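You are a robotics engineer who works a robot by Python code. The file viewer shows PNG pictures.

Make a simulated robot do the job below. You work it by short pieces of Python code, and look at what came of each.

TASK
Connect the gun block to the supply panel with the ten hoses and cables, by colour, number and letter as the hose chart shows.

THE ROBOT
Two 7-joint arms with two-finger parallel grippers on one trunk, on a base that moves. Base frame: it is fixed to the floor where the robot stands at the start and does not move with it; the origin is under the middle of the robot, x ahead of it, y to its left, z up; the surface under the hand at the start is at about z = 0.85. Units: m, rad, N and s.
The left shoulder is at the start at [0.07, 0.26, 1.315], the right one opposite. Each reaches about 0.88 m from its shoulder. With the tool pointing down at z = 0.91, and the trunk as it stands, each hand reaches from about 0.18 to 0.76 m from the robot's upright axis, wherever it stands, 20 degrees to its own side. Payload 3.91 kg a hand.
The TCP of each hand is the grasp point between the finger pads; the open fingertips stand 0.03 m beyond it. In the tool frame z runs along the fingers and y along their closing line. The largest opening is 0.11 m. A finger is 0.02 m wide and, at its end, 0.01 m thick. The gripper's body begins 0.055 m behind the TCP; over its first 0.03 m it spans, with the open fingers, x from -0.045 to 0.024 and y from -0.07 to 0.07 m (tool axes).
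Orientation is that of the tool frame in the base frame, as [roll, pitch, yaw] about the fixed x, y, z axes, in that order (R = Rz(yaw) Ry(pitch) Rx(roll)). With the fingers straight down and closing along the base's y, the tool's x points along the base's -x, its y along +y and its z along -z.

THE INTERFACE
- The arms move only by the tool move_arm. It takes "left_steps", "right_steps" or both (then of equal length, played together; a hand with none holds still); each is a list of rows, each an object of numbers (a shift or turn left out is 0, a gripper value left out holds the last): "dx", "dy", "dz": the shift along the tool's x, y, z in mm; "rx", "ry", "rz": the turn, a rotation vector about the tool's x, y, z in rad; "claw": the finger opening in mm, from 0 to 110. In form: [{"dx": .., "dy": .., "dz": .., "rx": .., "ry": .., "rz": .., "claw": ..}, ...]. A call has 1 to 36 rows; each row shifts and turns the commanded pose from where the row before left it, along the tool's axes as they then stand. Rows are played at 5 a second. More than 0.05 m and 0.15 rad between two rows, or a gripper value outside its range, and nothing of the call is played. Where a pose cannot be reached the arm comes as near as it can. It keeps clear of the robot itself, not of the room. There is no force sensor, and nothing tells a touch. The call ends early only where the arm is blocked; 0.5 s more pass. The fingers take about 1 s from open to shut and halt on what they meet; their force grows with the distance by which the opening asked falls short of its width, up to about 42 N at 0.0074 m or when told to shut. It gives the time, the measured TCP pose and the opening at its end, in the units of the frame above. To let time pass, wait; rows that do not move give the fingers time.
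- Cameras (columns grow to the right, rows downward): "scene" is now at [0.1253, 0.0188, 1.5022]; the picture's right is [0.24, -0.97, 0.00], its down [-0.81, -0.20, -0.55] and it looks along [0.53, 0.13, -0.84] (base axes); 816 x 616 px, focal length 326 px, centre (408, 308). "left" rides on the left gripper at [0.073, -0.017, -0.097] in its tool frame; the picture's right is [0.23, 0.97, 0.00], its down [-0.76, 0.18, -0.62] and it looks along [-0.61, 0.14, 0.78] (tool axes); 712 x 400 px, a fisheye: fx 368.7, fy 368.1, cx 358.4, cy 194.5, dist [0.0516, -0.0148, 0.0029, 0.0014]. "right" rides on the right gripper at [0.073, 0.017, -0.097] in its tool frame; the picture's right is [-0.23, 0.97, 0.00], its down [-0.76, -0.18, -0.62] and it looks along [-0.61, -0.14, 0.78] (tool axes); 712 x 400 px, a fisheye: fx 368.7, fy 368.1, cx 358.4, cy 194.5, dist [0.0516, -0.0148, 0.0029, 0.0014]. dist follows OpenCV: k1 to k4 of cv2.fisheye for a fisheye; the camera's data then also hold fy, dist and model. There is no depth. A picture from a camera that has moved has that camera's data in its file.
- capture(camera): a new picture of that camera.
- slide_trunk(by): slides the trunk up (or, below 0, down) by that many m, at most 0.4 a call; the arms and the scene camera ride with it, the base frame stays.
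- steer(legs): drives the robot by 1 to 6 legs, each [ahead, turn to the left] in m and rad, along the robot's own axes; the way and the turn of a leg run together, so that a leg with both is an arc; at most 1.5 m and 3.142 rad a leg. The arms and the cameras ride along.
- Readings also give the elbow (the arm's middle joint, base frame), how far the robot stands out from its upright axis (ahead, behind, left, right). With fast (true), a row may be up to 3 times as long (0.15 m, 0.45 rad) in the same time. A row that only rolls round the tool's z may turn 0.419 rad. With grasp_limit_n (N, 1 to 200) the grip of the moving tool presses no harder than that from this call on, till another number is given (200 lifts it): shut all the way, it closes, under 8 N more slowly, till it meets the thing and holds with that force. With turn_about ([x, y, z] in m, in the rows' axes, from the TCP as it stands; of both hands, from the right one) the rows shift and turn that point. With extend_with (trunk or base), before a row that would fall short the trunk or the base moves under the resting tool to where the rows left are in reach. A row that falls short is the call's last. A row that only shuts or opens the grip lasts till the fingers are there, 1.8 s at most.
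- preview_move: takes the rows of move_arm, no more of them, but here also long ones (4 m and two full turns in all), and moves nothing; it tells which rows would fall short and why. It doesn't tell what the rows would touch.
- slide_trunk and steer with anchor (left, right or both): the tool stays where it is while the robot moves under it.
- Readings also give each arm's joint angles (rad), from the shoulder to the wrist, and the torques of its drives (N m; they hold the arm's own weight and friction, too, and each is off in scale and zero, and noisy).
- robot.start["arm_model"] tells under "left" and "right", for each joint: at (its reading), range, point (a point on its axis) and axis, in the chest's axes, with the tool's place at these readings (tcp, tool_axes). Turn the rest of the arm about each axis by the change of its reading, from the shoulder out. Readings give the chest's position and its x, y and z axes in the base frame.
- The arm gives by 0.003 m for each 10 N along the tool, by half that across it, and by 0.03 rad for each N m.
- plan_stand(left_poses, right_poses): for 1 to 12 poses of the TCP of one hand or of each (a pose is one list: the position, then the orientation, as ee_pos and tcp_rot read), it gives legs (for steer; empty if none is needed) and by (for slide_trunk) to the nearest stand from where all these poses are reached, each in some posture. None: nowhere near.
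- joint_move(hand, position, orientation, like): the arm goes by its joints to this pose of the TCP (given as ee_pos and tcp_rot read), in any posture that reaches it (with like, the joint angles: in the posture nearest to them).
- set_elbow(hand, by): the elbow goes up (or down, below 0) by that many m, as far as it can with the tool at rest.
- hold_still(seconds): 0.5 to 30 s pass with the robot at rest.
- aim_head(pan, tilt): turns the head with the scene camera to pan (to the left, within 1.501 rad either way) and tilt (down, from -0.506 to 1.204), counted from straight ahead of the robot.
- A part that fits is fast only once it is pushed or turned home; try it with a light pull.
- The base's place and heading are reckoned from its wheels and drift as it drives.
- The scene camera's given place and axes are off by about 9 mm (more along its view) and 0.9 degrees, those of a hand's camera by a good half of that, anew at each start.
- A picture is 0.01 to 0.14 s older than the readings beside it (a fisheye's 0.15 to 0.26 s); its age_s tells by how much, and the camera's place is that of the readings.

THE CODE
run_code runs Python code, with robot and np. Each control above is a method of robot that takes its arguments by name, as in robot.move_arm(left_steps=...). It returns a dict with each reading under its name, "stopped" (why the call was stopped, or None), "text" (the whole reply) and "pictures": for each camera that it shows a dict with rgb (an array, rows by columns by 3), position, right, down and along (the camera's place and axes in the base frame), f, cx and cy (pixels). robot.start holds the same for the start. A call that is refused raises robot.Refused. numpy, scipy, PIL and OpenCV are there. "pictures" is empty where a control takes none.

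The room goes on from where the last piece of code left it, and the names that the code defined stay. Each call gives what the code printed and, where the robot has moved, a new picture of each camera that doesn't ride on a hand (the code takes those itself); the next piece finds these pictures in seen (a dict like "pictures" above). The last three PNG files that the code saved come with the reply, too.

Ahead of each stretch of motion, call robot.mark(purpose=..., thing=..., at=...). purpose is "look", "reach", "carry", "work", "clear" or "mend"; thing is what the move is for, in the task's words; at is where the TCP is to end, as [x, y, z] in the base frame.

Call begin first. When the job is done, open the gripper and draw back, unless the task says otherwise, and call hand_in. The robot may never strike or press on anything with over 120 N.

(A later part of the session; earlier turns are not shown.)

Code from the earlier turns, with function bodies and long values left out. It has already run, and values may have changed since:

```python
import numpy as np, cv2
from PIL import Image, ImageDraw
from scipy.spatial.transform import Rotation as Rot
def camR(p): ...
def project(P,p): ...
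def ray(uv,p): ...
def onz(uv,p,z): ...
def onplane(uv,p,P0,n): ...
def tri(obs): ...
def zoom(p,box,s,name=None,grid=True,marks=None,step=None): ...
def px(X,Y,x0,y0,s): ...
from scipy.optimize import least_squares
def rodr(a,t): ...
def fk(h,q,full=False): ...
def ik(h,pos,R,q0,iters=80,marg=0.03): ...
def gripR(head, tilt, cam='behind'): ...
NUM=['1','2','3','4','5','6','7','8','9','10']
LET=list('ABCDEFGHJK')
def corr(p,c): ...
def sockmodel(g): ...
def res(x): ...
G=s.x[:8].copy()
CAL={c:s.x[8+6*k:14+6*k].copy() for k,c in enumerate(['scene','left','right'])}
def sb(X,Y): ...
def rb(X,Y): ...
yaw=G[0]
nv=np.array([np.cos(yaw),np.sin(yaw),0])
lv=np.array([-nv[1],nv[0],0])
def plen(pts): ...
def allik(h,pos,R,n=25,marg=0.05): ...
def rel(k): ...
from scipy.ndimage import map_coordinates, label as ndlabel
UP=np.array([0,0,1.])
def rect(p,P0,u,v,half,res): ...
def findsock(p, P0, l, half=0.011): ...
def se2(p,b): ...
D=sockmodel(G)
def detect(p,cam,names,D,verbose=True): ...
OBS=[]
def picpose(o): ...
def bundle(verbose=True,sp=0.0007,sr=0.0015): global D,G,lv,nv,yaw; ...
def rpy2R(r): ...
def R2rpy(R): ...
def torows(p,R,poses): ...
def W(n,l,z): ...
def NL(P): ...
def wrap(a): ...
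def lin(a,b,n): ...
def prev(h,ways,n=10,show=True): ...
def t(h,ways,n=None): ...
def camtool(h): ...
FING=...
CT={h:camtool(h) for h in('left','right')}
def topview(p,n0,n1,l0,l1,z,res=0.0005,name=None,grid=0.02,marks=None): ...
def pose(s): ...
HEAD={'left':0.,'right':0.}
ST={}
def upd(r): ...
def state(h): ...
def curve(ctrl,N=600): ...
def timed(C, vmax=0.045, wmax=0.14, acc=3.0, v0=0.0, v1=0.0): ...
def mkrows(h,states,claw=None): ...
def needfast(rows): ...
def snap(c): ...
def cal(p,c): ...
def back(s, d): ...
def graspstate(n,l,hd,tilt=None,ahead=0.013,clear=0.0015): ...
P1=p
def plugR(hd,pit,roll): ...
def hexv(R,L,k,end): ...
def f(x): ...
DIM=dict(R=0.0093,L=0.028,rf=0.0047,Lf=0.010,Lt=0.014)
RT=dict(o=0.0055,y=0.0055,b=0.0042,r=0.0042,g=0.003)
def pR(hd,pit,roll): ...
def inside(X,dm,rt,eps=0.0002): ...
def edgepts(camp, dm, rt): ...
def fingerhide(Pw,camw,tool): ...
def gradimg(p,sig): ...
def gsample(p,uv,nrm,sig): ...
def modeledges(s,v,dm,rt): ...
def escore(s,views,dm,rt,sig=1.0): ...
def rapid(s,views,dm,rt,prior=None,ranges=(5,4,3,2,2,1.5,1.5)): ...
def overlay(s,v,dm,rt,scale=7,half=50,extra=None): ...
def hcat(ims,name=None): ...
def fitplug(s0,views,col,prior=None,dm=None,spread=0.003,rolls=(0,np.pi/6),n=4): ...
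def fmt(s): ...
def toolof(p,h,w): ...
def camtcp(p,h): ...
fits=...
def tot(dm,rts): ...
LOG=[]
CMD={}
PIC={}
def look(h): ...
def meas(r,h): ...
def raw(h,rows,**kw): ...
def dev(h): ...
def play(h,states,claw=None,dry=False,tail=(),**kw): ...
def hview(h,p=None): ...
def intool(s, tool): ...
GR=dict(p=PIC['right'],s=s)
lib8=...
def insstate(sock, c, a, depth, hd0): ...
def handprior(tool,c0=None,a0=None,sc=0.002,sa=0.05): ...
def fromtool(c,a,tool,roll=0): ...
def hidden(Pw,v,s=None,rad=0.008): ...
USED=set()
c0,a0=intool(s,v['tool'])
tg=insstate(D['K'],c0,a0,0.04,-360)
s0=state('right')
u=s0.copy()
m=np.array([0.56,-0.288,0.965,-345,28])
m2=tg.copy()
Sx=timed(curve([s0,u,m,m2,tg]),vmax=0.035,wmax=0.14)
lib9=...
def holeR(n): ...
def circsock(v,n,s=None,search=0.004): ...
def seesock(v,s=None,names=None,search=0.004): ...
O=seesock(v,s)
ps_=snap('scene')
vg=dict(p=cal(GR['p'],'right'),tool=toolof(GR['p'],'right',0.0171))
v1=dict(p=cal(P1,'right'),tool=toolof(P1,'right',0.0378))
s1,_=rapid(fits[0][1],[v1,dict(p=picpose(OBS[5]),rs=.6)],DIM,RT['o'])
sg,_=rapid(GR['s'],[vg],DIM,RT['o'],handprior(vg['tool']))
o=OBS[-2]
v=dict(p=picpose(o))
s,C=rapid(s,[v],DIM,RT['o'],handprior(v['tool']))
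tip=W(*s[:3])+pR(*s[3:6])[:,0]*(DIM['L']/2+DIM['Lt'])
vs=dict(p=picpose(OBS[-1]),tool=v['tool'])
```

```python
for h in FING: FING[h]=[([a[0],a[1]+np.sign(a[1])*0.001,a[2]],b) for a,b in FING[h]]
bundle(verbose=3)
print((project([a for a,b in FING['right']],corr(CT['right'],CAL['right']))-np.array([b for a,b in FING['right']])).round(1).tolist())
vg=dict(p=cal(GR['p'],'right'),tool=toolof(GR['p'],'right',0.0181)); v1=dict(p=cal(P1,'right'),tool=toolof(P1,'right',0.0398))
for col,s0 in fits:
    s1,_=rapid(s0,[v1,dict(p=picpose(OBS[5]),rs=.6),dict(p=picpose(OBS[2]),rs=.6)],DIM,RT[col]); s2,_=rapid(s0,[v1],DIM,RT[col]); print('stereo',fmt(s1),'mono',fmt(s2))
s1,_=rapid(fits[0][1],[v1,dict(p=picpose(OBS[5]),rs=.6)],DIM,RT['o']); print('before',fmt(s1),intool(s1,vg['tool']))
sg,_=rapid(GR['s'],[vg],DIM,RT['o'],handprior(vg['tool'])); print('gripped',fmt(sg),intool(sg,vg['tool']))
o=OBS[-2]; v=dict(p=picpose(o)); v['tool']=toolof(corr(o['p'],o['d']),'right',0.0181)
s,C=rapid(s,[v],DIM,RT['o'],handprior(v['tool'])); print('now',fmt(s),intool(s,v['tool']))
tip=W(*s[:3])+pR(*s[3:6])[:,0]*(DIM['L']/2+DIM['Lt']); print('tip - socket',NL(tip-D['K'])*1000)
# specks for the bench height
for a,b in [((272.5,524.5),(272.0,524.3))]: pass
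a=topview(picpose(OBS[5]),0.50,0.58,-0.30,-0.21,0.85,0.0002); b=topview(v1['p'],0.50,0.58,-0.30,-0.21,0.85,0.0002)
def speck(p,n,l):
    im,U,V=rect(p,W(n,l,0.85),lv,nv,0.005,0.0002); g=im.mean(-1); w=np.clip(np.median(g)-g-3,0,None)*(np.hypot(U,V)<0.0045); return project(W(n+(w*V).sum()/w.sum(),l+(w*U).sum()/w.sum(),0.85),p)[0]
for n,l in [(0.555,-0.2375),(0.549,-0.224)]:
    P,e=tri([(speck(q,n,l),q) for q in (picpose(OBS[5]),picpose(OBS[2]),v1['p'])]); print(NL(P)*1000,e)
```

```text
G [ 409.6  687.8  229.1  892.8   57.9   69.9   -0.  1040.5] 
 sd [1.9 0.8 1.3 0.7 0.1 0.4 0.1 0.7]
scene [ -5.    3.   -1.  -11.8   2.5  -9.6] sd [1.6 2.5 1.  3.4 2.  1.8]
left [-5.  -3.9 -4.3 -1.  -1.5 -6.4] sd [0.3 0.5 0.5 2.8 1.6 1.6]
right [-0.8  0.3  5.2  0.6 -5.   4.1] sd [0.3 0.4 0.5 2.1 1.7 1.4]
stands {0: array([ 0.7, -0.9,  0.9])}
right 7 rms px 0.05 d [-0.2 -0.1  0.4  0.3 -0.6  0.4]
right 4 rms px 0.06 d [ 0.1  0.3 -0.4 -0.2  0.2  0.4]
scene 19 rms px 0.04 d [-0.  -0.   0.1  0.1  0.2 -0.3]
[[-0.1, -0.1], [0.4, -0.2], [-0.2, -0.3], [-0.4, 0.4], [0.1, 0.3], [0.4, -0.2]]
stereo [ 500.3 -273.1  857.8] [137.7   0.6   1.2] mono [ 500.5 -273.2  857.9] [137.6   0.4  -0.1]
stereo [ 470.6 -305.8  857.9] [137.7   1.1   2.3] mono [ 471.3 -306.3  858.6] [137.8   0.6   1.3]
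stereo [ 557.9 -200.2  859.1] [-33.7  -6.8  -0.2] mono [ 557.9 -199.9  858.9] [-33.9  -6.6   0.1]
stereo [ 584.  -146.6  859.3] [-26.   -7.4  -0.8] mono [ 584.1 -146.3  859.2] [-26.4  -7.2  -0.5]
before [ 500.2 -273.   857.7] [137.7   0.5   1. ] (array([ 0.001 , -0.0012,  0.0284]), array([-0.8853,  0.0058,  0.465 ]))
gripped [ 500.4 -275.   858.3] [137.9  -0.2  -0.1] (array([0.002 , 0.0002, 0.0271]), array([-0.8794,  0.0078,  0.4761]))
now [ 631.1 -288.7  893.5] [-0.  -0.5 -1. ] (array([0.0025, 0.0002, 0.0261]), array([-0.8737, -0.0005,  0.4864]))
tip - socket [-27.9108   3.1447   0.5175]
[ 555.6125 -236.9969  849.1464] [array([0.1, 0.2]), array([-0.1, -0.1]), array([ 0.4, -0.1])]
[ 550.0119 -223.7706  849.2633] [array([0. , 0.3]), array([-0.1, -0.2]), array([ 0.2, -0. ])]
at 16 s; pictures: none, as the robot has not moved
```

```python
lib10=r'''
HOLD={}
def localpose(p,O,sp=0.0007,sr=0.0015):
    ns=list(O)
    if not ns: return p,np.zeros(6)
    f=lambda d:np.r_[(project(np.array([D[n] for n in ns]),corr(p,d))-np.array([O[n] for n in ns])).ravel()/0.25,d[:3]/sp,d[3:]/sr]
    d=least_squares(f,np.zeros(6),x_scale=1e-3,loss='soft_l1',f_scale=2).x; return corr(p,d),d
def measure(h,sock,col,add=False,name=None,names=None,wide=False):
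    p=PIC[h]; w=ST[h+'_grip_width']+0.001; v=dict(p=cal(p,h),tool=toolof(p,h,w)); c0,a0,roll=HOLD[h]
    pr=handprior(v['tool'],c0,a0)
    if wide: sc,s,C=fitplug(fromtool(c0,a0,v['tool'],roll),[v],col,handprior(v['tool']),rolls=(0,),spread=0.002)
    else: s,C=rapid(fromtool(c0,a0,v['tool'],roll),[v],DIM,RT[col],pr)
    c,a=intool(s,v['tool']); O=seesock(v,s,names)
    p2,d=localpose(v['p'],O); tool2=toolof(corr(p,d),h,w)
    s2=fromtool(c,a,tool2,s[5]); ax=pR(*s2[3:6])[:,0]; tip=W(*s2[:3])+ax*(DIM['L']/2+DIM['Lt']); e=NL(tip-D[sock])
    print('in hand',(c*1e3).round(1),'lean %.1f side %.1f'%(np.degrees(np.arctan2(a[2],-a[0])),np.degrees(a[1])),'| tip-socket',(e*1e3).round(1),'plug yaw,pitch,roll',np.degrees(s2[3:6]).round(1),'| pic corr',(d*1e3).round(1))
    if add and len(O)>=2: OBS.append(dict(cam=h,p=p,stand=STAND,O=O,sg=0.25))
    if name:
        hcat([zoom(p,(0,0,712,400),1,grid=False,marks=list(O.values())).resize((1068,600),Image.BICUBIC),overlay(s,v,DIM,RT[col],5,60,extra=project(D[sock],p2))],name)
    return dict(e=e,s=s2,c=c,a=a,tool=tool2,O=O,tip=tip)
STAND=1
def tipmove(h,m,sock,targets,claws=None,square=True,**kw):
    # carry the plug's tip through points given against the socket (n,l,z), with the plug squared up in the first rows
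    p,R=m['tool'][:2]; tt=R.T@(m['tip']-p); ax=R@m['a']; w=np.cross(ax,nv); 
    if not square: w=w*0
    poses=[]; k=min(3,len(targets))
    for i,e in enumerate(targets):
        Q=Rot.from_rotvec(w*min(1,(i+1)/k)).as_matrix()@R; poses.append((D[sock]+W(*e)-Q@tt,Q,None if claws is None else claws[i]))
    r=raw(h,torows(p,R,poses),**kw); print('t',r['clock'],'stopped',r['stopped'],dev(h),'tq',r[h+'_joint torques']); return r
def axial(h,steps,claws=None,**kw):
    p,R=meas(ST,h); rows=[]
    for i,d in enumerate(steps):
        t=R.T@(W(*d) if hasattr(d,'__len__') else nv*d)*1000; row=dict(dx=float(t[0]),dy=float(t[1]),dz=float(t[2]))
        if claws is not None and claws[i] is not None: row['claw']=float(claws[i])
        rows.append(row)
    r=raw(h,rows,**kw); print('t',r['clock'],'stopped',r['stopped'],dev(h),'tq',r[h+'_joint torques'],'grip',r[h+'_grip_width']); return r
'''
open('lib10.py','w').write(lib10); exec(lib10)
c,a=intool(s,v['tool']); HOLD['right']=(c,a,s[5])
m=measure('right','K','o')
robot.mark(purpose='work',thing='press orange cable plug into socket K',at=W(*insstate(D['K'],c,a,0,-360)[:3]).tolist())
e=m['e']
tipmove('right',m,'K',[(e[0]+0.006,e[1]*.5,e[2]*.5),(-0.013,0,0),(-0.007,0,0),(-0.002,0,0),(0.002,0,0),(0.005,0,0)])
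m=measure('right','K','o',name='a.png')
```

```text
sockets off l,z: G(-0.3,-0.4|r4.69 n48 c0.31) H(-0.3,-0.3|r6.07 n48 c0.35) J(-0.2,-0.4|r3.48 n48 c0.27) K(-0.1,-0.3|r5.99 n36 c0.27)
in hand [ 2.5  0.2 26.1] lean 29.1 side -0.0 | tip-socket [-27.9   3.1   0.5] plug yaw,pitch,roll [-0.  -0.5 -1. ] | pic corr [ 0.1  0.3 -0.4 -0.2  0.2  0.4]
t 17.8 stopped None read-cmd [-2.6 -0.5 -0.2] cam-cmd [-1.3 -0.1  0.9] rot [ 0.1  4.  -3.5] tq [16.28, 2.32, 7.76, 0.93, 1.44, -0.83, -0.09]
sockets off l,z: H(-0.9,1.7|r6.03 n48 c0.34) J(-0.2,1.5|r3.49 n48 c0.29)
in hand [ 1.7  0.1 27. ] lean 28.2 side 0.5 | tip-socket [ 5.  -0.   0.5] plug yaw,pitch,roll [ 0.5  0.8 -1. ] | pic corr [-0.5 -1.1 -0.7  0.7  0.2 -0.9]
at 18 s; pictures: scene, a.png
```

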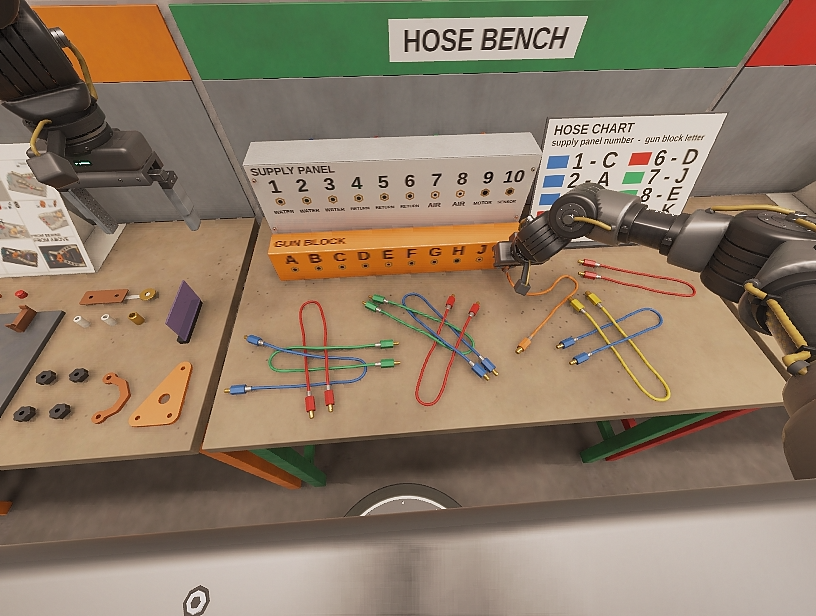

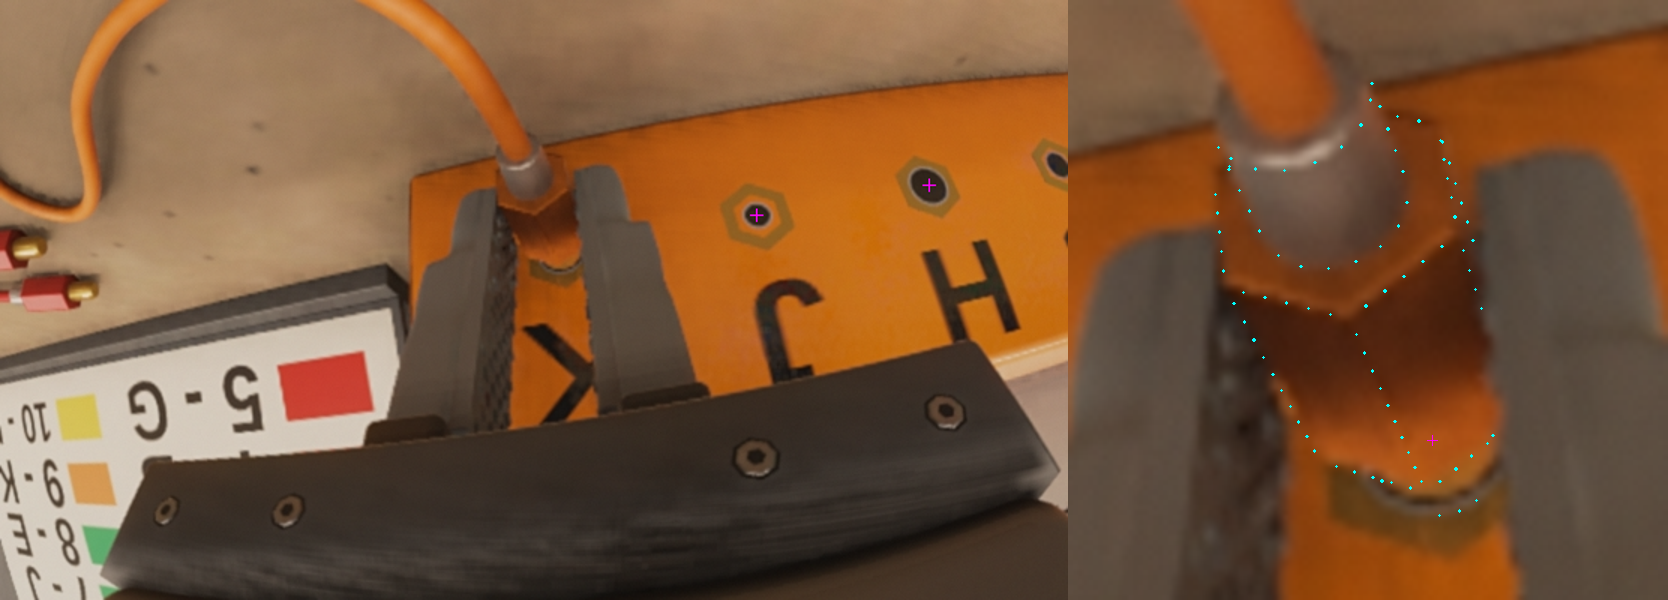

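```python
pA=PIC['right']; mA=m
axial('right',[0.004,0.004,0.003,0.002])
m=measure('right','K','o',name='a.png')
print('tool advance by sight',NL(m['tool'][0]-mA['tool'][0])*1000)
```

```text
t 19.3 stopped None read-cmd [-5.8 -0.1  0.3] cam-cmd [-5.8 -0.1  0.2] rot [-1.7 15.6 -7.4] tq [18.78, 2.91, 9.08, -0.01, 3.1, -2.28, 0.06] grip 0.0171
sockets off l,z: H(-1.6,1.0|r5.99 n48 c0.34) J(-0.5,0.9|r3.50 n48 c0.29)
in hand [ 2.4  0.3 26.2] lean 28.8 side 0.5 | tip-socket [11.5  0.2  0.5] plug yaw,pitch,roll [ 0.7 -0.4 -1.4] | pic corr [-0.5 -0.5 -1.8  0.5  0.5 -0.4]
tool advance by sight [ 7.6876 -0.0611  0.3615]
at 19 s; pictures: scene, a.png
```

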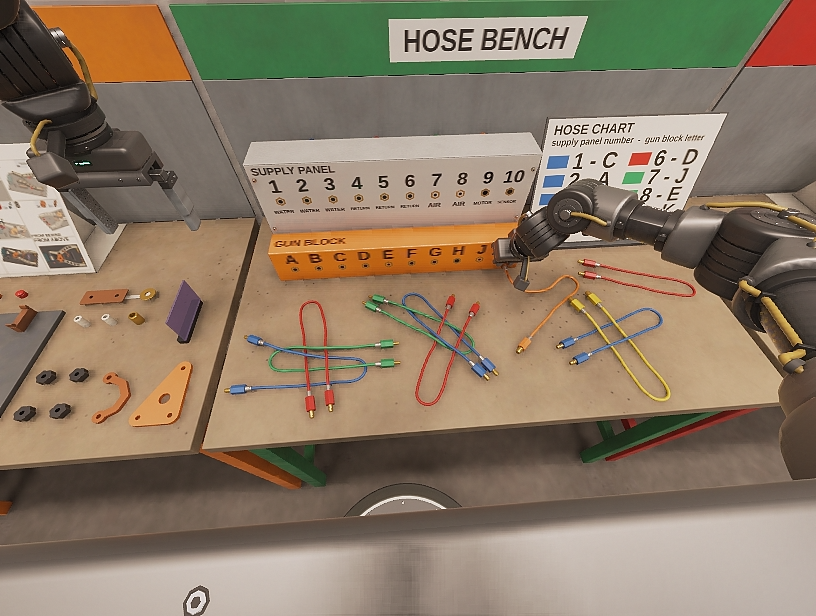

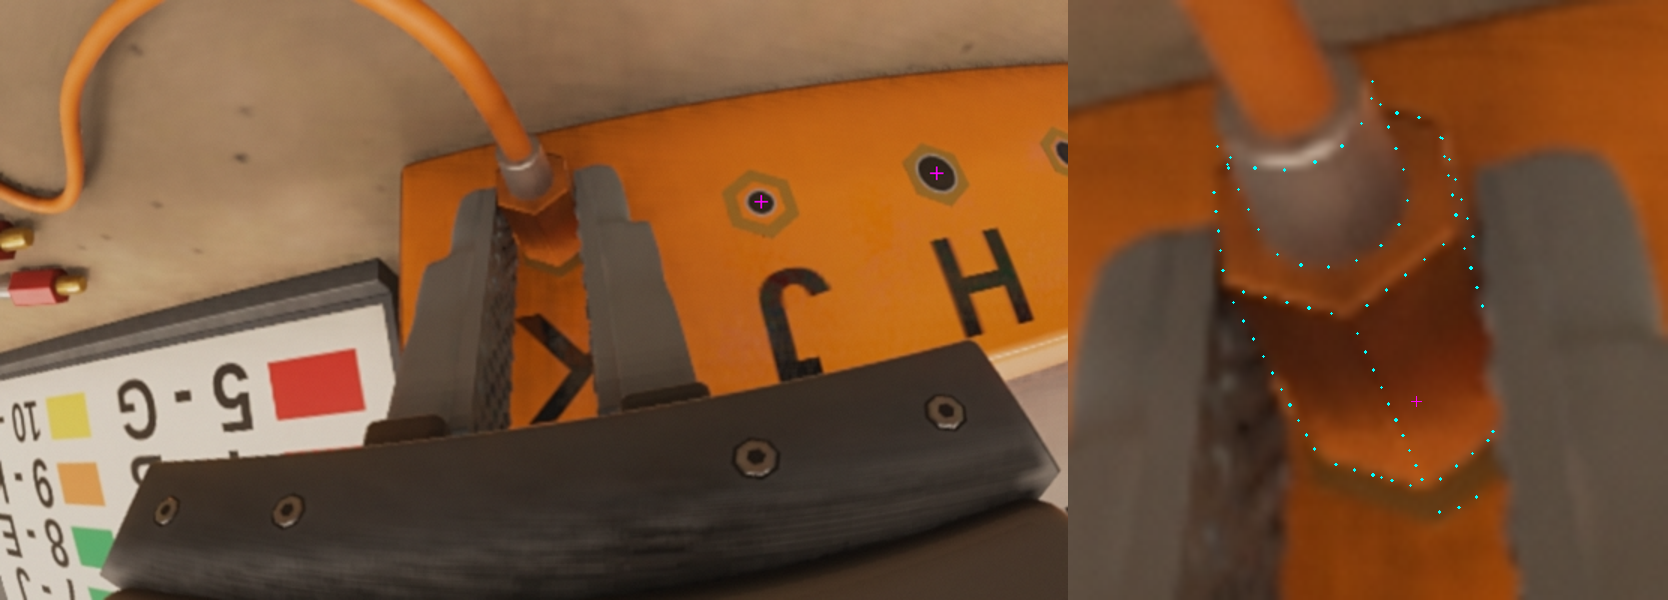

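```python
def force(h,tq0,tq=None,q=None):
    q=q if q is not None else ST[h+'_joint angles']; tq=tq if tq is not None else ST[h+'_joint torques']
    p,R,A,P=fk(h,q,True); p=p+R@np.array([0,0,0.027]); Jt=np.cross(A,p-P); wt=1/np.array([1.5,1.5,1,1,.25,.25,.25])
    F=np.linalg.lstsq(Jt*wt[:,None],(np.array(tq)-tq0)*wt,rcond=None)[0]
    Cx=np.array(ST['chest axes']).T
    return NL(Cx@F).round(1)
tq0=np.array([16.28, 2.32, 7.76, 0.93, 1.44, -0.83, -0.09]); tqf=np.array([14.28, 3.31, 7.01, 2.67, 0.86, -0.47, 0.07])
print(force('right',tq0),force('right',tqf))
mB=m
axial('right',[0.002,0.002])
m=measure('right','K','o',name='a.png')
print('tool advance by sight',NL(m['tool'][0]-mB['tool'][0])*1000,force('right',tq0),force('right',tqf))
```

```text
[10.3 -1.6 -1.8] [14.2 -1.9 -2.4]
t 20.4 stopped None read-cmd [-8.3 -1.1  0.4] cam-cmd [-8.8 -0.8  0.5] rot [ 2.3 19.3 -6. ] tq [19.86, 2.44, 10.35, -2.12, 3.96, -2.39, -0.16] grip 0.0171
sockets off l,z: H(-1.1,0.2|r6.07 n48 c0.34) J(-0.8,0.1|r3.52 n48 c0.29)
in hand [ 2.7  0.3 25.9] lean 29.3 side 0.2 | tip-socket [13.5 -0.1  0.6] plug yaw,pitch,roll [ 0.3 -1.2 -1. ] | pic corr [ 0.5 -0.2 -0.6  0.2  0.6 -0.1]
tool advance by sight [2.5169 0.0446 0.4218] [15.6 -1.1 -4.1] [19.4 -1.4 -4.6]
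at 20 s; pictures: scene, a.png
```

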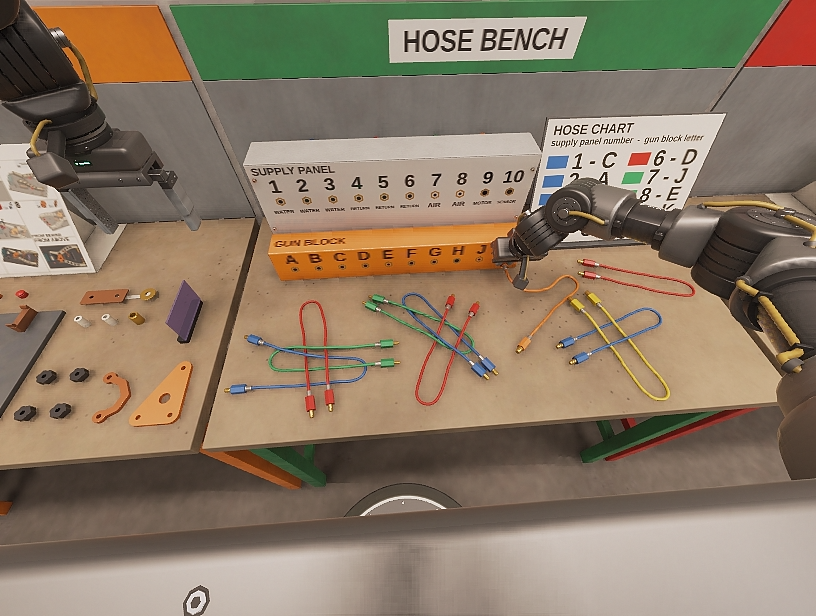

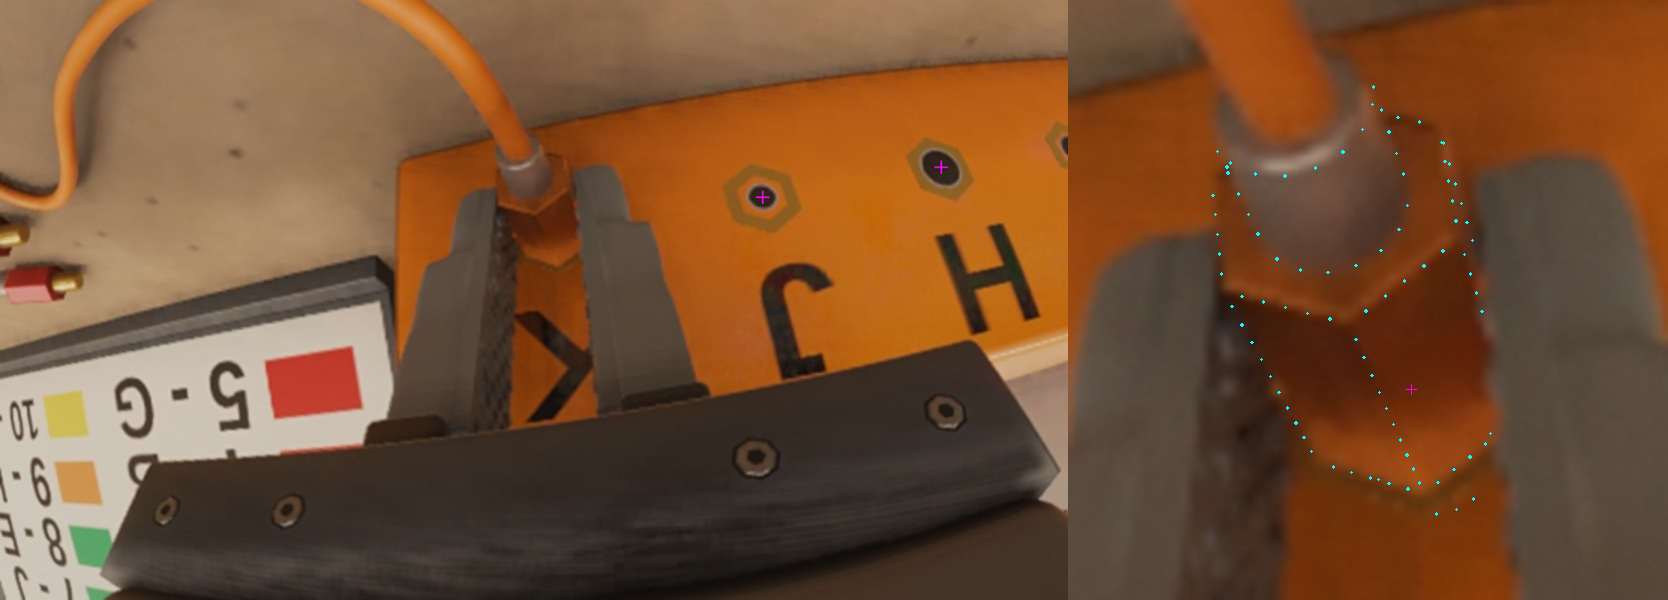

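```python
mC=m; pC=PIC['right']
axial('right',[0.0015,0.0015])
m=measure('right','K','o')
print('tool advance by sight',NL(m['tool'][0]-mC['tool'][0])*1000,force('right',tq0),force('right',tqf))
hcat([zoom(q,(330,130,410,210),9,grid=False) for q in (pC,PIC['right'])],'a.png')
```

```text
t 23.3 stopped None read-cmd [-11.1  -1.    0.4] cam-cmd [-10.9  -0.   -1.1] rot [ 0.6 22.  -7.5] tq [21.2, 1.26, 11.15, -3.11, 5.06, -2.99, -0.25] grip 0.0171
sockets off l,z: H(-0.8,-1.1|r6.05 n48 c0.34) J(-0.3,-1.2|r3.51 n48 c0.29)
in hand [ 2.8  0.3 25.9] lean 29.4 side 0.1 | tip-socket [14.1  0.2  0.1] plug yaw,pitch,roll [ 0.3 -1.4 -0.9] | pic corr [ 0.1  1.  -1.1 -0.4  0.8  0.1]
tool advance by sight [ 0.7789  0.2574 -0.331 ] [22.3 -1.  -6.4] [26.  -1.3 -6.9]
at 23 s; pictures: scene, a.png
```

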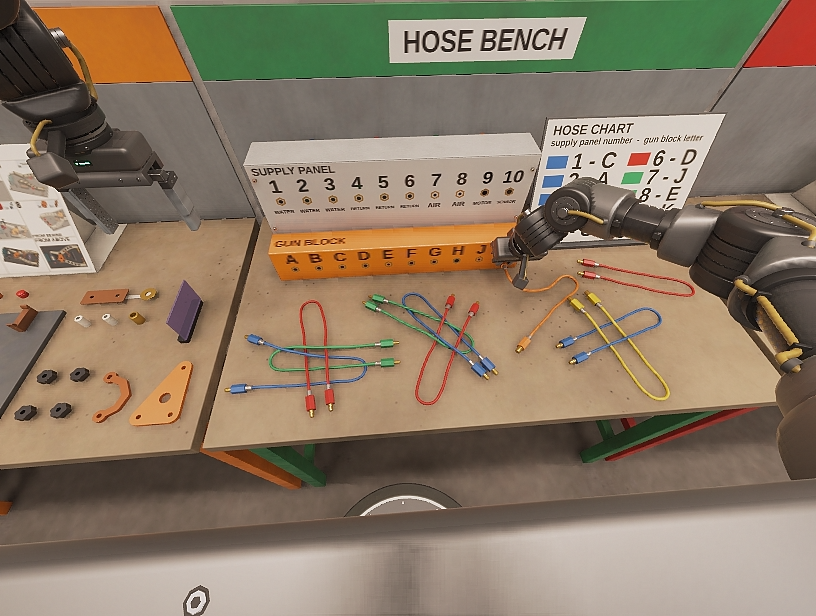

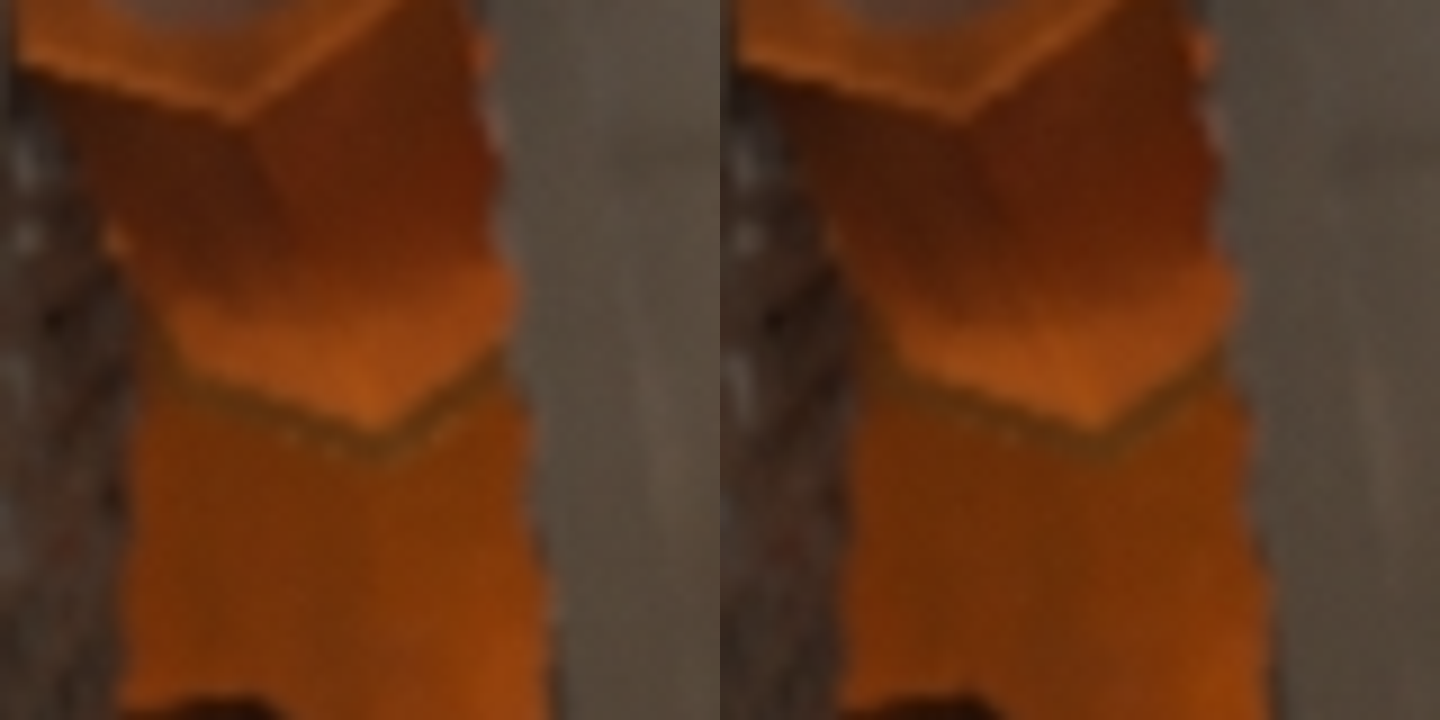

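```python
mD=m; pD=PIC['right']
robot.mark(purpose='work',thing='light pull on orange cable plug in socket K',at=meas(ST,'right')[0].tolist())
axial('right',[-0.006,-0.004,-0.0025])
m=measure('right','K','o')
print('tool advance by sight',NL(m['tool'][0]-mD['tool'][0])*1000,force('right',tq0),force('right',tqf))
hcat([zoom(q,(330,130,410,210),9,grid=False) for q in (pD,PIC['right'])],'a.png')
```

```text
t 24.8 stopped None read-cmd [ 0.8  0.1 -1.7] cam-cmd [ 0.4  1.  -0.6] rot [ 0.   0.2 -3.6] tq [14.45, 2.48, 6.84, 2.46, 0.19, 0.11, -0.06] grip 0.0171
sockets off l,z: H(0.7,-0.5|r6.08 n48 c0.36) J(0.9,-0.6|r3.54 n48 c0.30)
in hand [ 2.8  0.3 25.8] lean 29.2 side 0.1 | tip-socket [13.8  0.2  0.6] plug yaw,pitch,roll [ 0.1  0.  -0.8] | pic corr [-0.8  0.7 -0.3 -0.4 -0.1 -0.2]
tool advance by sight [-0.7752  0.0933 -0.4946] [-8.6  0.9  2.7] [-4.6  0.5  2. ]
at 25 s; pictures: scene, a.png
```

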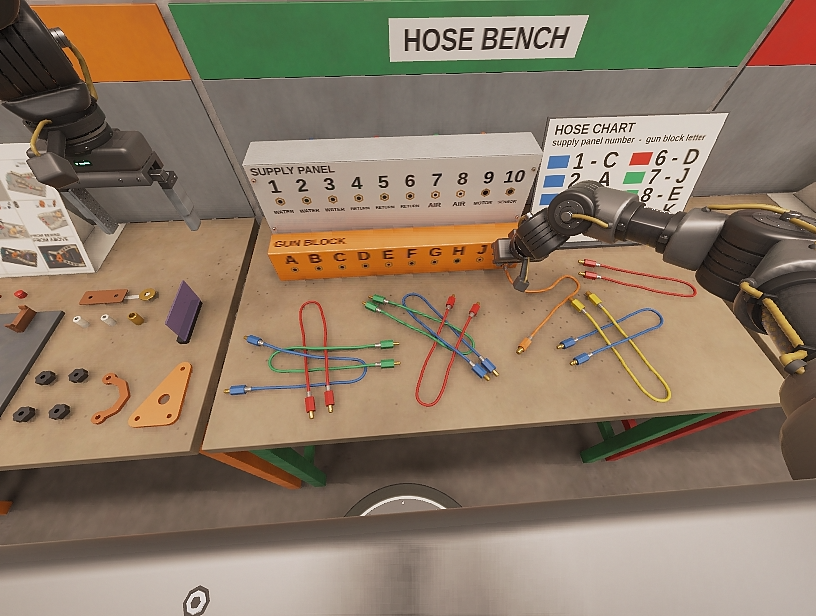

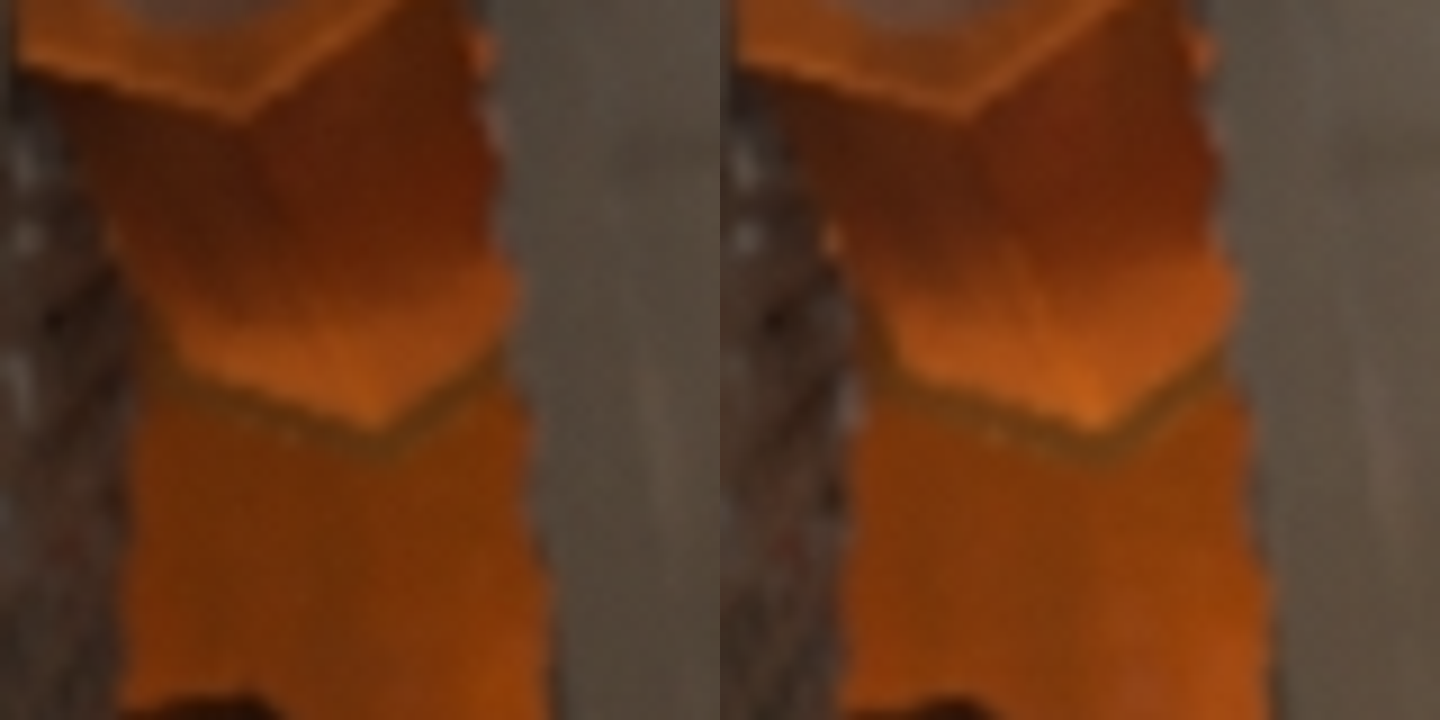

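```python
axial('right',[-0.002])
m=measure('right','K','o')
print('tool advance by sight',NL(m['tool'][0]-mD['tool'][0])*1000,force('right',tq0),force('right',tqf))
hcat([zoom(q,(330,130,410,210),9,grid=False) for q in (pD,PIC['right'])],'a.png')
```

```text
t 26.3 stopped None read-cmd [ 2.5  0.1 -1.9] cam-cmd [ 2.6 -0.4 -0.6] rot [-1.4 -5.  -2.3] tq [13.48, 3.61, 5.68, 4.06, -0.73, 0.43, 0.06] grip 0.0171
sockets off l,z: H(-1.1,-0.0|r6.04 n48 c0.35) J(-0.7,-0.2|r3.53 n48 c0.30)
in hand [ 2.9  0.4 25.7] lean 29.2 side 0.2 | tip-socket [13.6  0.3  0.7] plug yaw,pitch,roll [ 0.1  0.3 -0.4] | pic corr [ 0.3  0.2 -0.8 -0.1  0.8 -0.6]
tool advance by sight [-1.0091 -0.0043 -0.6716] [-14.8   0.3   5.5] [-10.7  -0.    4.7]
at 26 s; pictures: scene, a.png
```

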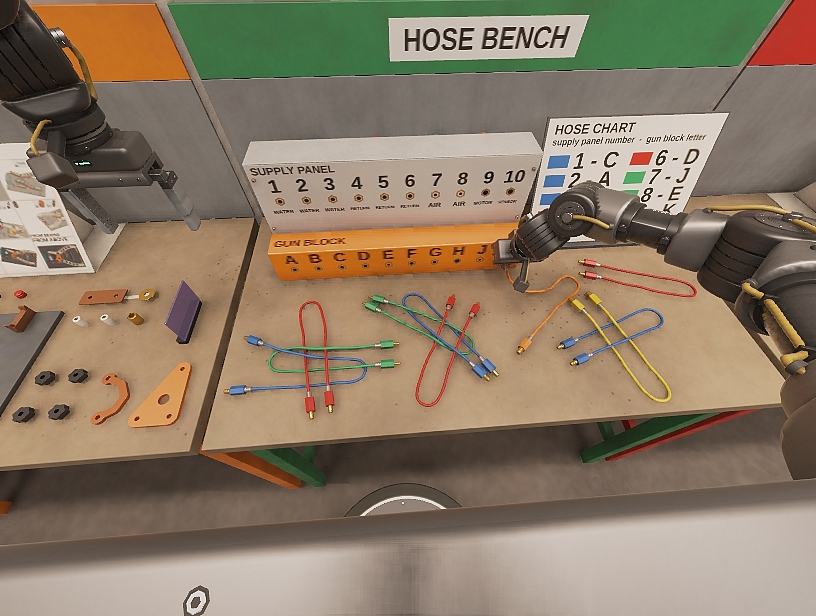

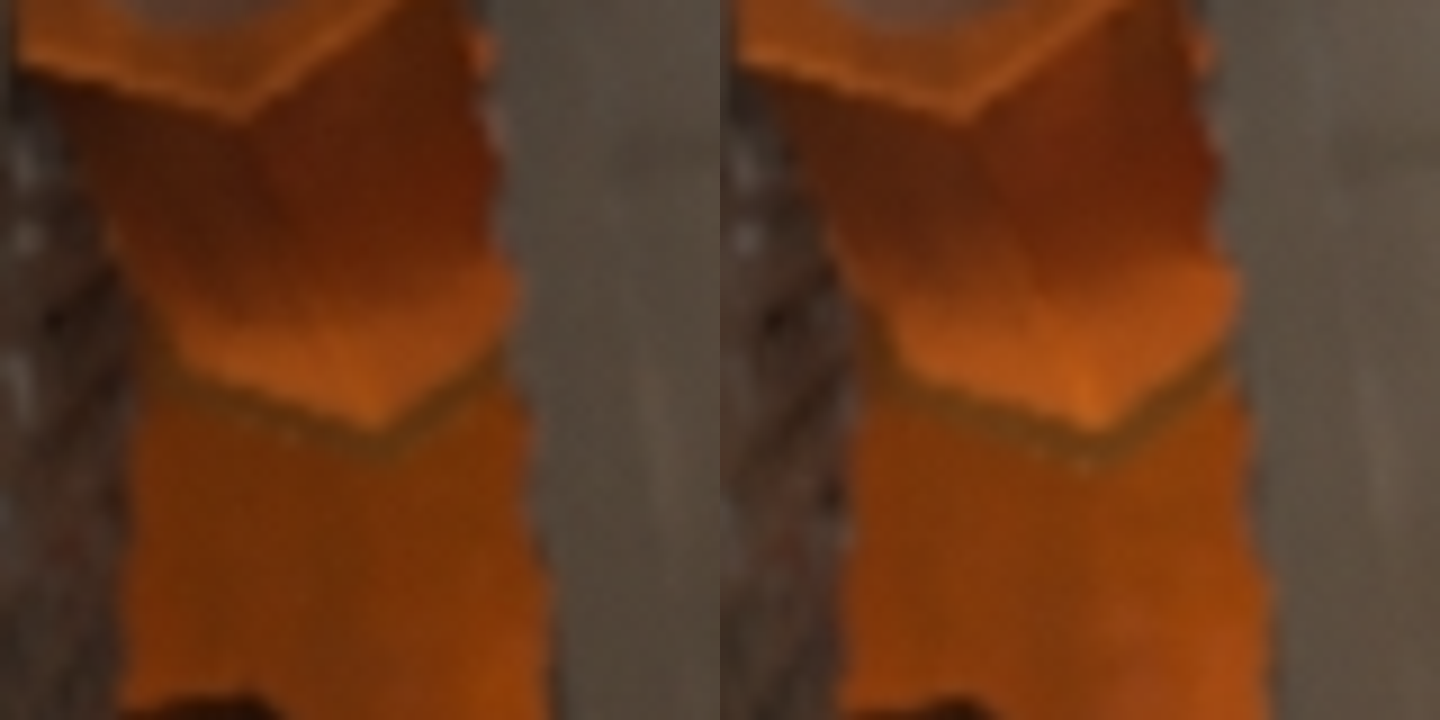

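```python
lib11=r'''
def _box(x,y,z,k=3): return np.array([[a,b,c] for a in np.linspace(*x,k) for b in np.linspace(*y,k) for c in np.linspace(*z,k)])
def toolpts(h,w=0.036):
    sg=-1 if h=='left' else 1
    sph=np.array([[np.cos(a)*np.cos(b),np.sin(a)*np.cos(b),np.sin(b)] for a in np.arange(8)*np.pi/4 for b in(-.7,0,.7)])
    return dict(fing=np.vstack([_box((-.01,.01),(s*w/2,s*(w/2+.01)),(-.055,.03)) for s in(-1,1)]),body=_box((-.045,.024),(-.07,.07),(-.115,-.055),4),
        cam=np.array([.082,.019*sg,-.108])+sph*.03,wrist=np.vstack([np.array([0,0,-.14])+sph*.05,np.array([0,0,-.213])+sph*.065]))
def sdbox(P,lo,hi):
    d=np.maximum(np.array(lo)-P,P-np.array(hi)); return np.linalg.norm(np.maximum(d,0),axis=1)+np.minimum(d.max(1),0)
def clearance(h,states,w=0.036):
    nb=G[1]; OB=dict(table=([0.28,-2,0],[1,2,0.8495]),block=([nb,-0.335,0],[1,0.275,0.945]),panel=([nb+0.07,-0.34,0],[1,0.28,1.13]),chart=([0.738,-0.82,0],[1,-0.35,1.2]),wall=([0.86,-2,0],[2,2,3]),purple=([0.48,0.44,0],[0.62,0.53,0.93]))
    for n in USED:
        q=NL(D[n]); OB['plug'+n]=(q-[0.042,0.009,0.009],q+[0,0.009,0.009])
    T=toolpts(h,w); best={}
    for i,s in enumerate(states):
        p,R=pose(s)
        for k,X in T.items():
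            Pw=p+X@R.T; P=np.c_[Pw@nv,Pw@lv,Pw[:,2]]
            for o,(lo,hi) in OB.items():
                d=sdbox(P,lo,hi).min()
                if d<best.get((k,o),(9,))[0]: best[(k,o)]=(d,i)
    out=sorted(best.items(),key=lambda a:a[1][0])[:3]
    print('clear:',', '.join('%s-%s %.0fmm@%d'%(k[0],k[1],v[0]*1e3,v[1]) for k,v in out)); return out[0][1][0]
def settle(h,k=0.4):
    # free air: draw the reckoned aim toward the readings
    c=LOG[-1]; p,R=CMD[h]; pm=(c[3][0]+c[4][0])/2; w=(Rot.from_matrix(R.T@c[3][1]).as_rotvec()+Rot.from_matrix(R.T@c[4][1]).as_rotvec())/2
    CMD[h]=(p+k*(pm-p),R@Rot.from_rotvec(w*k*0.6).as_matrix())
def usecmd(h): ST[h+'_cam']=CMD[h]
def graspfor(s,hd,lean=28.,ahead=0.014,clear=0.0017):
    # s: plug pose; hd: its heading in degrees, unwound
    tilt=lean+np.degrees(s[4]); R=gripR(yaw+np.radians(hd),np.radians(tilt)); ax=pR(*s[3:6])[:,0]; up=np.cross(ax,np.cross(UP,ax)); up/=np.linalg.norm(up)
    t=np.radians(tilt); P=W(*s[:3])-ax*ahead+up*0.0225
    zmin=0.8497+clear+0.03*np.cos(t)+0.01*abs(np.sin(t))
    if P[2]<zmin: P=P+up*(zmin-P[2])/up[2]
    return np.r_[NL(P),hd,tilt]
def reachpath(h,g,via=None,lift=0.06,pre=0.055,opened=False,**kw):
    usecmd(h); s0=state(h); a=back(s0,lift); b=back(g,pre+0.05); 
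    ctrl=[s0,a]+([np.array(x,float) for x in via] if via is not None else [])+[b,back(g,pre)]
    return timed(curve(ctrl),**kw)
def goreach(h,Sx,thing,g,width=36,release=None,dry=False):
    usecmd(h); rows=mkrows(h,Sx,width if release is None else [release]*min(3,len(Sx))+[width]*(len(Sx)-3))
    if release is not None: rows=[{'claw':release}]+rows
    clearance(h,list(Sx)+[g],width/1000)
    o=robot.preview_move(**{h+'_steps':rows[-36:] if len(rows)<=36 else rows[1:]}); ok='every row is in reach' in o['text']
    if dry or not ok: print(len(rows),'rows',o['text'][:420]); return ok
    if release is not None and len(rows)>36:
        robot.mark(purpose='clear',thing='let go of the plug',at=CMD[h][0].tolist()); raw(h,rows[:1]); rows=rows[1:]
    robot.mark(purpose='reach',thing=thing,at=W(*g[:3]).tolist())
    r=raw(h,rows); HEAD[h]=Sx[-1][3]; print(len(rows),'rows t',r['clock'],'stopped',r['stopped'],dev(h),'q',np.round(r[h+'_joint angles'],2),'chest z',r['chest position'][2]); settle(h); return True
def trypath(h,states):
    usecmd(h); o=robot.preview_move(**{h+'_steps':mkrows(h,states)}); s=o['text']; i=s.find('(')
    print('   ->',s[:60] if i<0 else s[i:i+200]+' n rows %d'%(s[:i].count(',')+1)); return i<0
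def tryways(h,ways):
    usecmd(h); ways=[state(h)]+[np.array(w,float) for w in ways]; n=36//(len(ways)-1)
    return trypath(h,[s for a,b in zip(ways[:-1],ways[1:]) for s in lin(a,b,n)])
def tablepic(name='t.png',box=(0.28,0.78,-0.8,0.42),res=0.0008,marks=None):
    p=cal(snap('scene'),'scene'); topview(p,*box,0.858,res,name,0.05,marks); return p
'''
open('lib11.py','w').write(lib11); exec(lib11)
USED.add('K')
CMD['right']=(CMD['right'][0]+W(-0.0013,-0.0004,0),CMD['right'][1]@Rot.from_rotvec([0,0.002,-0.002]).as_matrix())
s_r2b=np.array([.5579,-.2001,.859,np.radians(-33.8),np.radians(-6.7),0])
g=graspfor(s_r2b,-360-33.8); print(g)
Gt=insstate(D['G'],np.array([0,0,.027]),np.array([-.883,0,.469]),0,-360); print(Gt)
tryways('right',[back(state('right'),0.06),back(g,0.08),g,back(g,0.05),Gt])
for ln in (34,):
    g2=graspfor(s_r2b,-360-33.8,lean=ln); tryways('right',[back(state('right'),0.06),back(g2,0.08),g2,back(g2,0.05),Gt])
```

```text
[   0.5485   -0.1938    0.883  -393.8      21.3   ]
[   0.6613   -0.1182    0.9166 -360.       27.9747]
   -> (row 14: joint 6 at its end (1 is at the shoulder); short by 0.007 m and 0.035 rad; another posture of the arm reaches the last pose; with extend_with the robot looks for a place from which the rows a n rows 1
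   -> every row is in reach
at 26 s; pictures: scene
```

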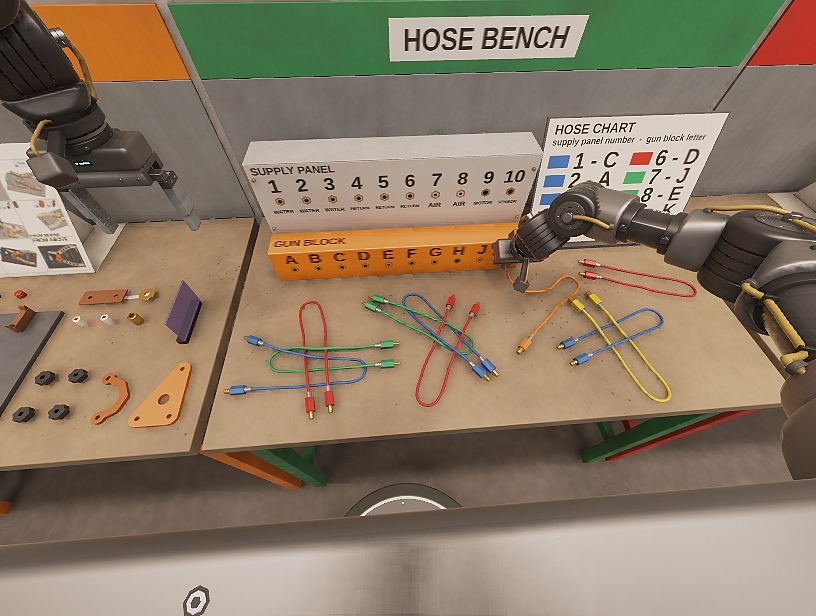

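```python
lib12=r'''
def ahead_(lean): return 0.014+(lean-28)*0.0005
def findplug(h,s0,col,name='a.png',spread=0.003,rolls=(0,),extra=None,zs=0.003,ps=0.15):
    v=hview(h); v['tool']=(v['tool'][0],v['tool'][1],v['tool'][2]+0.002)
    pr=lambda s:[(s[2]-s0[2])/zs,(s[4]-s0[4])/ps]
    sc,s,C=fitplug(s0,[v]+(extra or []),col,pr,spread=spread,rolls=rolls)
    print('plug',fmt(s),'score %.1f'%sc,'moved',((s-np.array(s0))[:3]*1e3).round(1))
    if name: hcat([zoom(PIC[h],(0,0,712,400),1,grid=False).resize((1068,600),Image.BICUBIC),overlay(s,v,DIM,RT[col],6,50)],name)
    return s
def grip(h,s,col,lean=28.,name=None,**kw):
    # the plug's pose was measured against this picture's camera pose, so move from that pose
    a,b=camtcp(PIC[h],h); ST[h+'_cam']=(a,b); s0=state(h); hd=s0[3]+(np.degrees(s[3])-s0[3]+180)%360-180
    g=graspfor(s,hd,lean,**{'ahead':ahead_(lean),**kw})
    g[2]+=0.5*(a[2]-CMD[h][0][2])
    Sx=timed(curve([s0,back(g,0.03),g]),vmax=0.02,acc=2)
    r=play(h,Sx,tail=[{'claw':0}])
    v=hview(h); v['tool']=(v['tool'][0],v['tool'][1],v['tool'][2]+0.001)
    c0,a0=intool(s,(*pose(g),0)); c0[1]=0
    sc,s2,C=fitplug(fromtool(c0,a0,v['tool'],s[5]),[v],col,handprior(v['tool'],c0,a0,0.002,0.07),rolls=(0,),spread=0.0007,n=3)
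    c,a=intool(s2,v['tool']); HOLD[h]=(c,a,s2[5])
    print('in hand',(c*1e3).round(1),'lean %.1f'%np.degrees(np.arctan2(a[2],-a[0])),'roll %.1f'%np.degrees(s2[5]),'planned',(c0*1e3).round(1),'score %.1f'%sc)
    if name: hcat([zoom(PIC[h],(0,0,712,400),1,grid=False).resize((1068,600),Image.BICUBIC),overlay(s2,v,DIM,RT[col],5,60)],name)
    return 0.0145<r[h+'_grip_width']<0.0205
def carry(h,sock,col,thing,via=None,hd0=None,lift=0.05,dry=False,stand=0.04,name='a.png',run=0.04,**kw):
    c,a,roll=HOLD[h]; usecmd(h); s0=state(h)
    hd0=hd0 if hd0 is not None else (-360 if h=='right' else 0)
    tg=insstate(D[sock],c,a,stand,hd0); u=s0.copy(); u[2]+=lift; m2=tg.copy(); m2[0]-=run; m2[2]+=0.004
    Sx=timed(curve([s0,u]+[np.array(x,float) for x in (via or [])]+[m2,tg]),**{'vmax':0.04,'wmax':0.145,**kw})
    clearance(h,list(Sx[1:])+[insstate(D[sock],c,a,0.001,hd0)],0.017)
    if len(Sx)<=34: ok=trypath(h,list(Sx)+[insstate(D[sock],c,a,0.02,hd0),insstate(D[sock],c,a,-0.009,hd0)])
    else: ok=trypath(h,list(Sx[1::2])+[insstate(D[sock],c,a,-0.009,hd0)])
    if dry or not ok: print(len(Sx),'rows'); return None
    robot.mark(purpose='carry',thing=thing,at=W(*tg[:3]).tolist()); usecmd(h)
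    play(h,Sx); settle(h)
    m=measure(h,sock,col,add=True,name=name); HOLD[h]=(m['c'],m['a'],m['s'][5]); m['tq']=np.array(ST[h+'_joint torques']); return m
'''
open('lib12.py','w').write(lib12); exec(lib12)
g=graspfor(s_r2b,-360-33.8,lean=33,ahead=ahead_(33))
Sx=reachpath('right',g,vmax=0.04)
ok=goreach('right',Sx,'red hose, first plug',g,width=36,release=34)
if ok: s=findplug('right',s_r2b,'r')
```

```text
clear: fing-table 2mm@9, fing-plugK 9mm@0, fing-block 9mm@0
10 rows right hand would fall short: row 6, 7, 8 (row 6: joint 5, 7 at its end (1 is at the shoulder); short by 0.016 m and 0.052 rad; another posture of the arm reaches the last pose; with extend_with the robot looks for a place from which the rows are in reach)
at 26 s; pictures: scene
```

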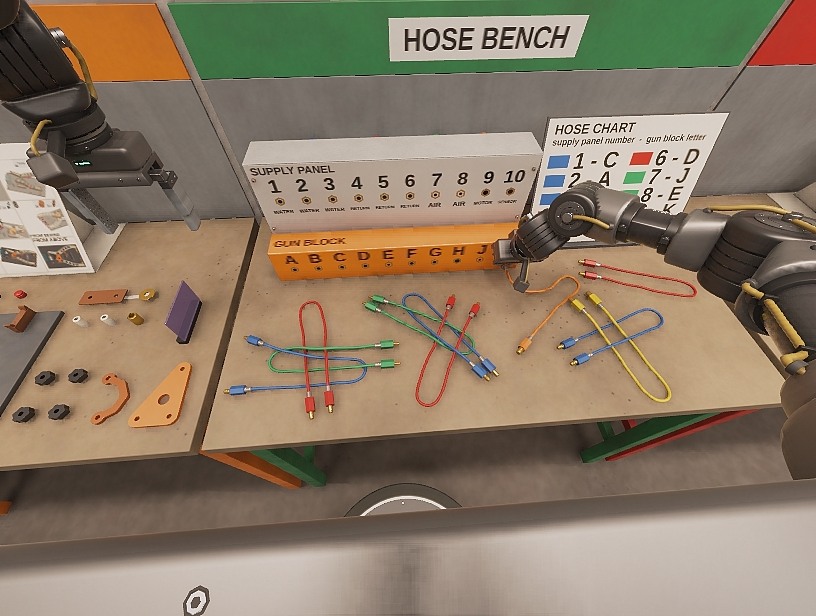

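```python
def chestpose(s,dz=0,dyaw=0):
    p,R=pose(s); Cx=rodr(UP,dyaw)@np.array(ST['chest axes']).T; return Cx.T@(p-np.array(ST['chest position'])-[0,0,dz]),Cx.T@R
def family(h,s,n=30,dz=0,dyaw=0,show=True):
    p,R=chestpose(s,dz,dyaw); sol=sorted(allik(h,p,R,n=n,marg=0.02),key=lambda q:q[2])
    if show:
        print(h,np.round(s,3),len(sol))
        for q in sol[::max(1,len(sol)//5)]: print('    ',q.round(2))
    return sol
print(ST['right_joint angles'])
family('right',g); family('right',back(g,0.055));
for lift,pre in [(0.05,0.045),(0.045,0.04)]:
    usecmd('right'); s0=state('right'); a=back(s0,lift); b=back(g,pre); mid=(a+b)/2; mid[2]+=0.005; mid[4]=32
    Sx=timed(curve([s0,a,mid,b]),vmax=0.03); trypath('right',list(Sx)+[back(g,0.02),g])
```

```text
[1.244, 0.635, -1.564, 1.401, -0.894, -0.541, 2.133]
right [   0.546   -0.192    0.883 -393.8     26.3  ] 10
     [ 1.52  0.18 -2.24  1.65 -1.13 -0.5  -2.61]
     [ 1.29  0.3  -1.79  1.59 -1.43 -0.71 -2.78]
     [ 0.71  0.3  -1.34  1.59  1.41 -1.89  0.37]
     [ 0.62  0.31 -1.18  1.65  1.13 -1.82  0.53]
     [ 0.37  0.06 -0.27  1.67 -0.94 -1.8   1.73]
right [   0.526   -0.179    0.933 -393.8     26.3  ] 8
     [ 1.8  -0.03 -2.55  1.85 -0.9  -0.33 -2.32]
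     [ 1.8  -0.03 -2.55  1.85 -0.9  -0.33 -2.32]
     [ 1.8  -0.03 -2.55  1.85 -0.9  -0.33 -2.32]
     [ 1.5   0.24 -1.98  1.78 -1.44 -0.55 -2.51]
     [ 0.71  0.38 -1.25  1.85  0.92 -1.99  0.81]
     [ 0.51  0.3  -0.87  1.88  0.35 -1.93  1.04]
     [ 0.34  0.04 -0.33  1.87 -0.6  -1.95  1.43]
     [ 0.33 -0.04 -0.2   1.85 -0.83 -1.97  1.52]
   -> every row is in reach
   -> every row is in reach
at 26 s; pictures: scene
```

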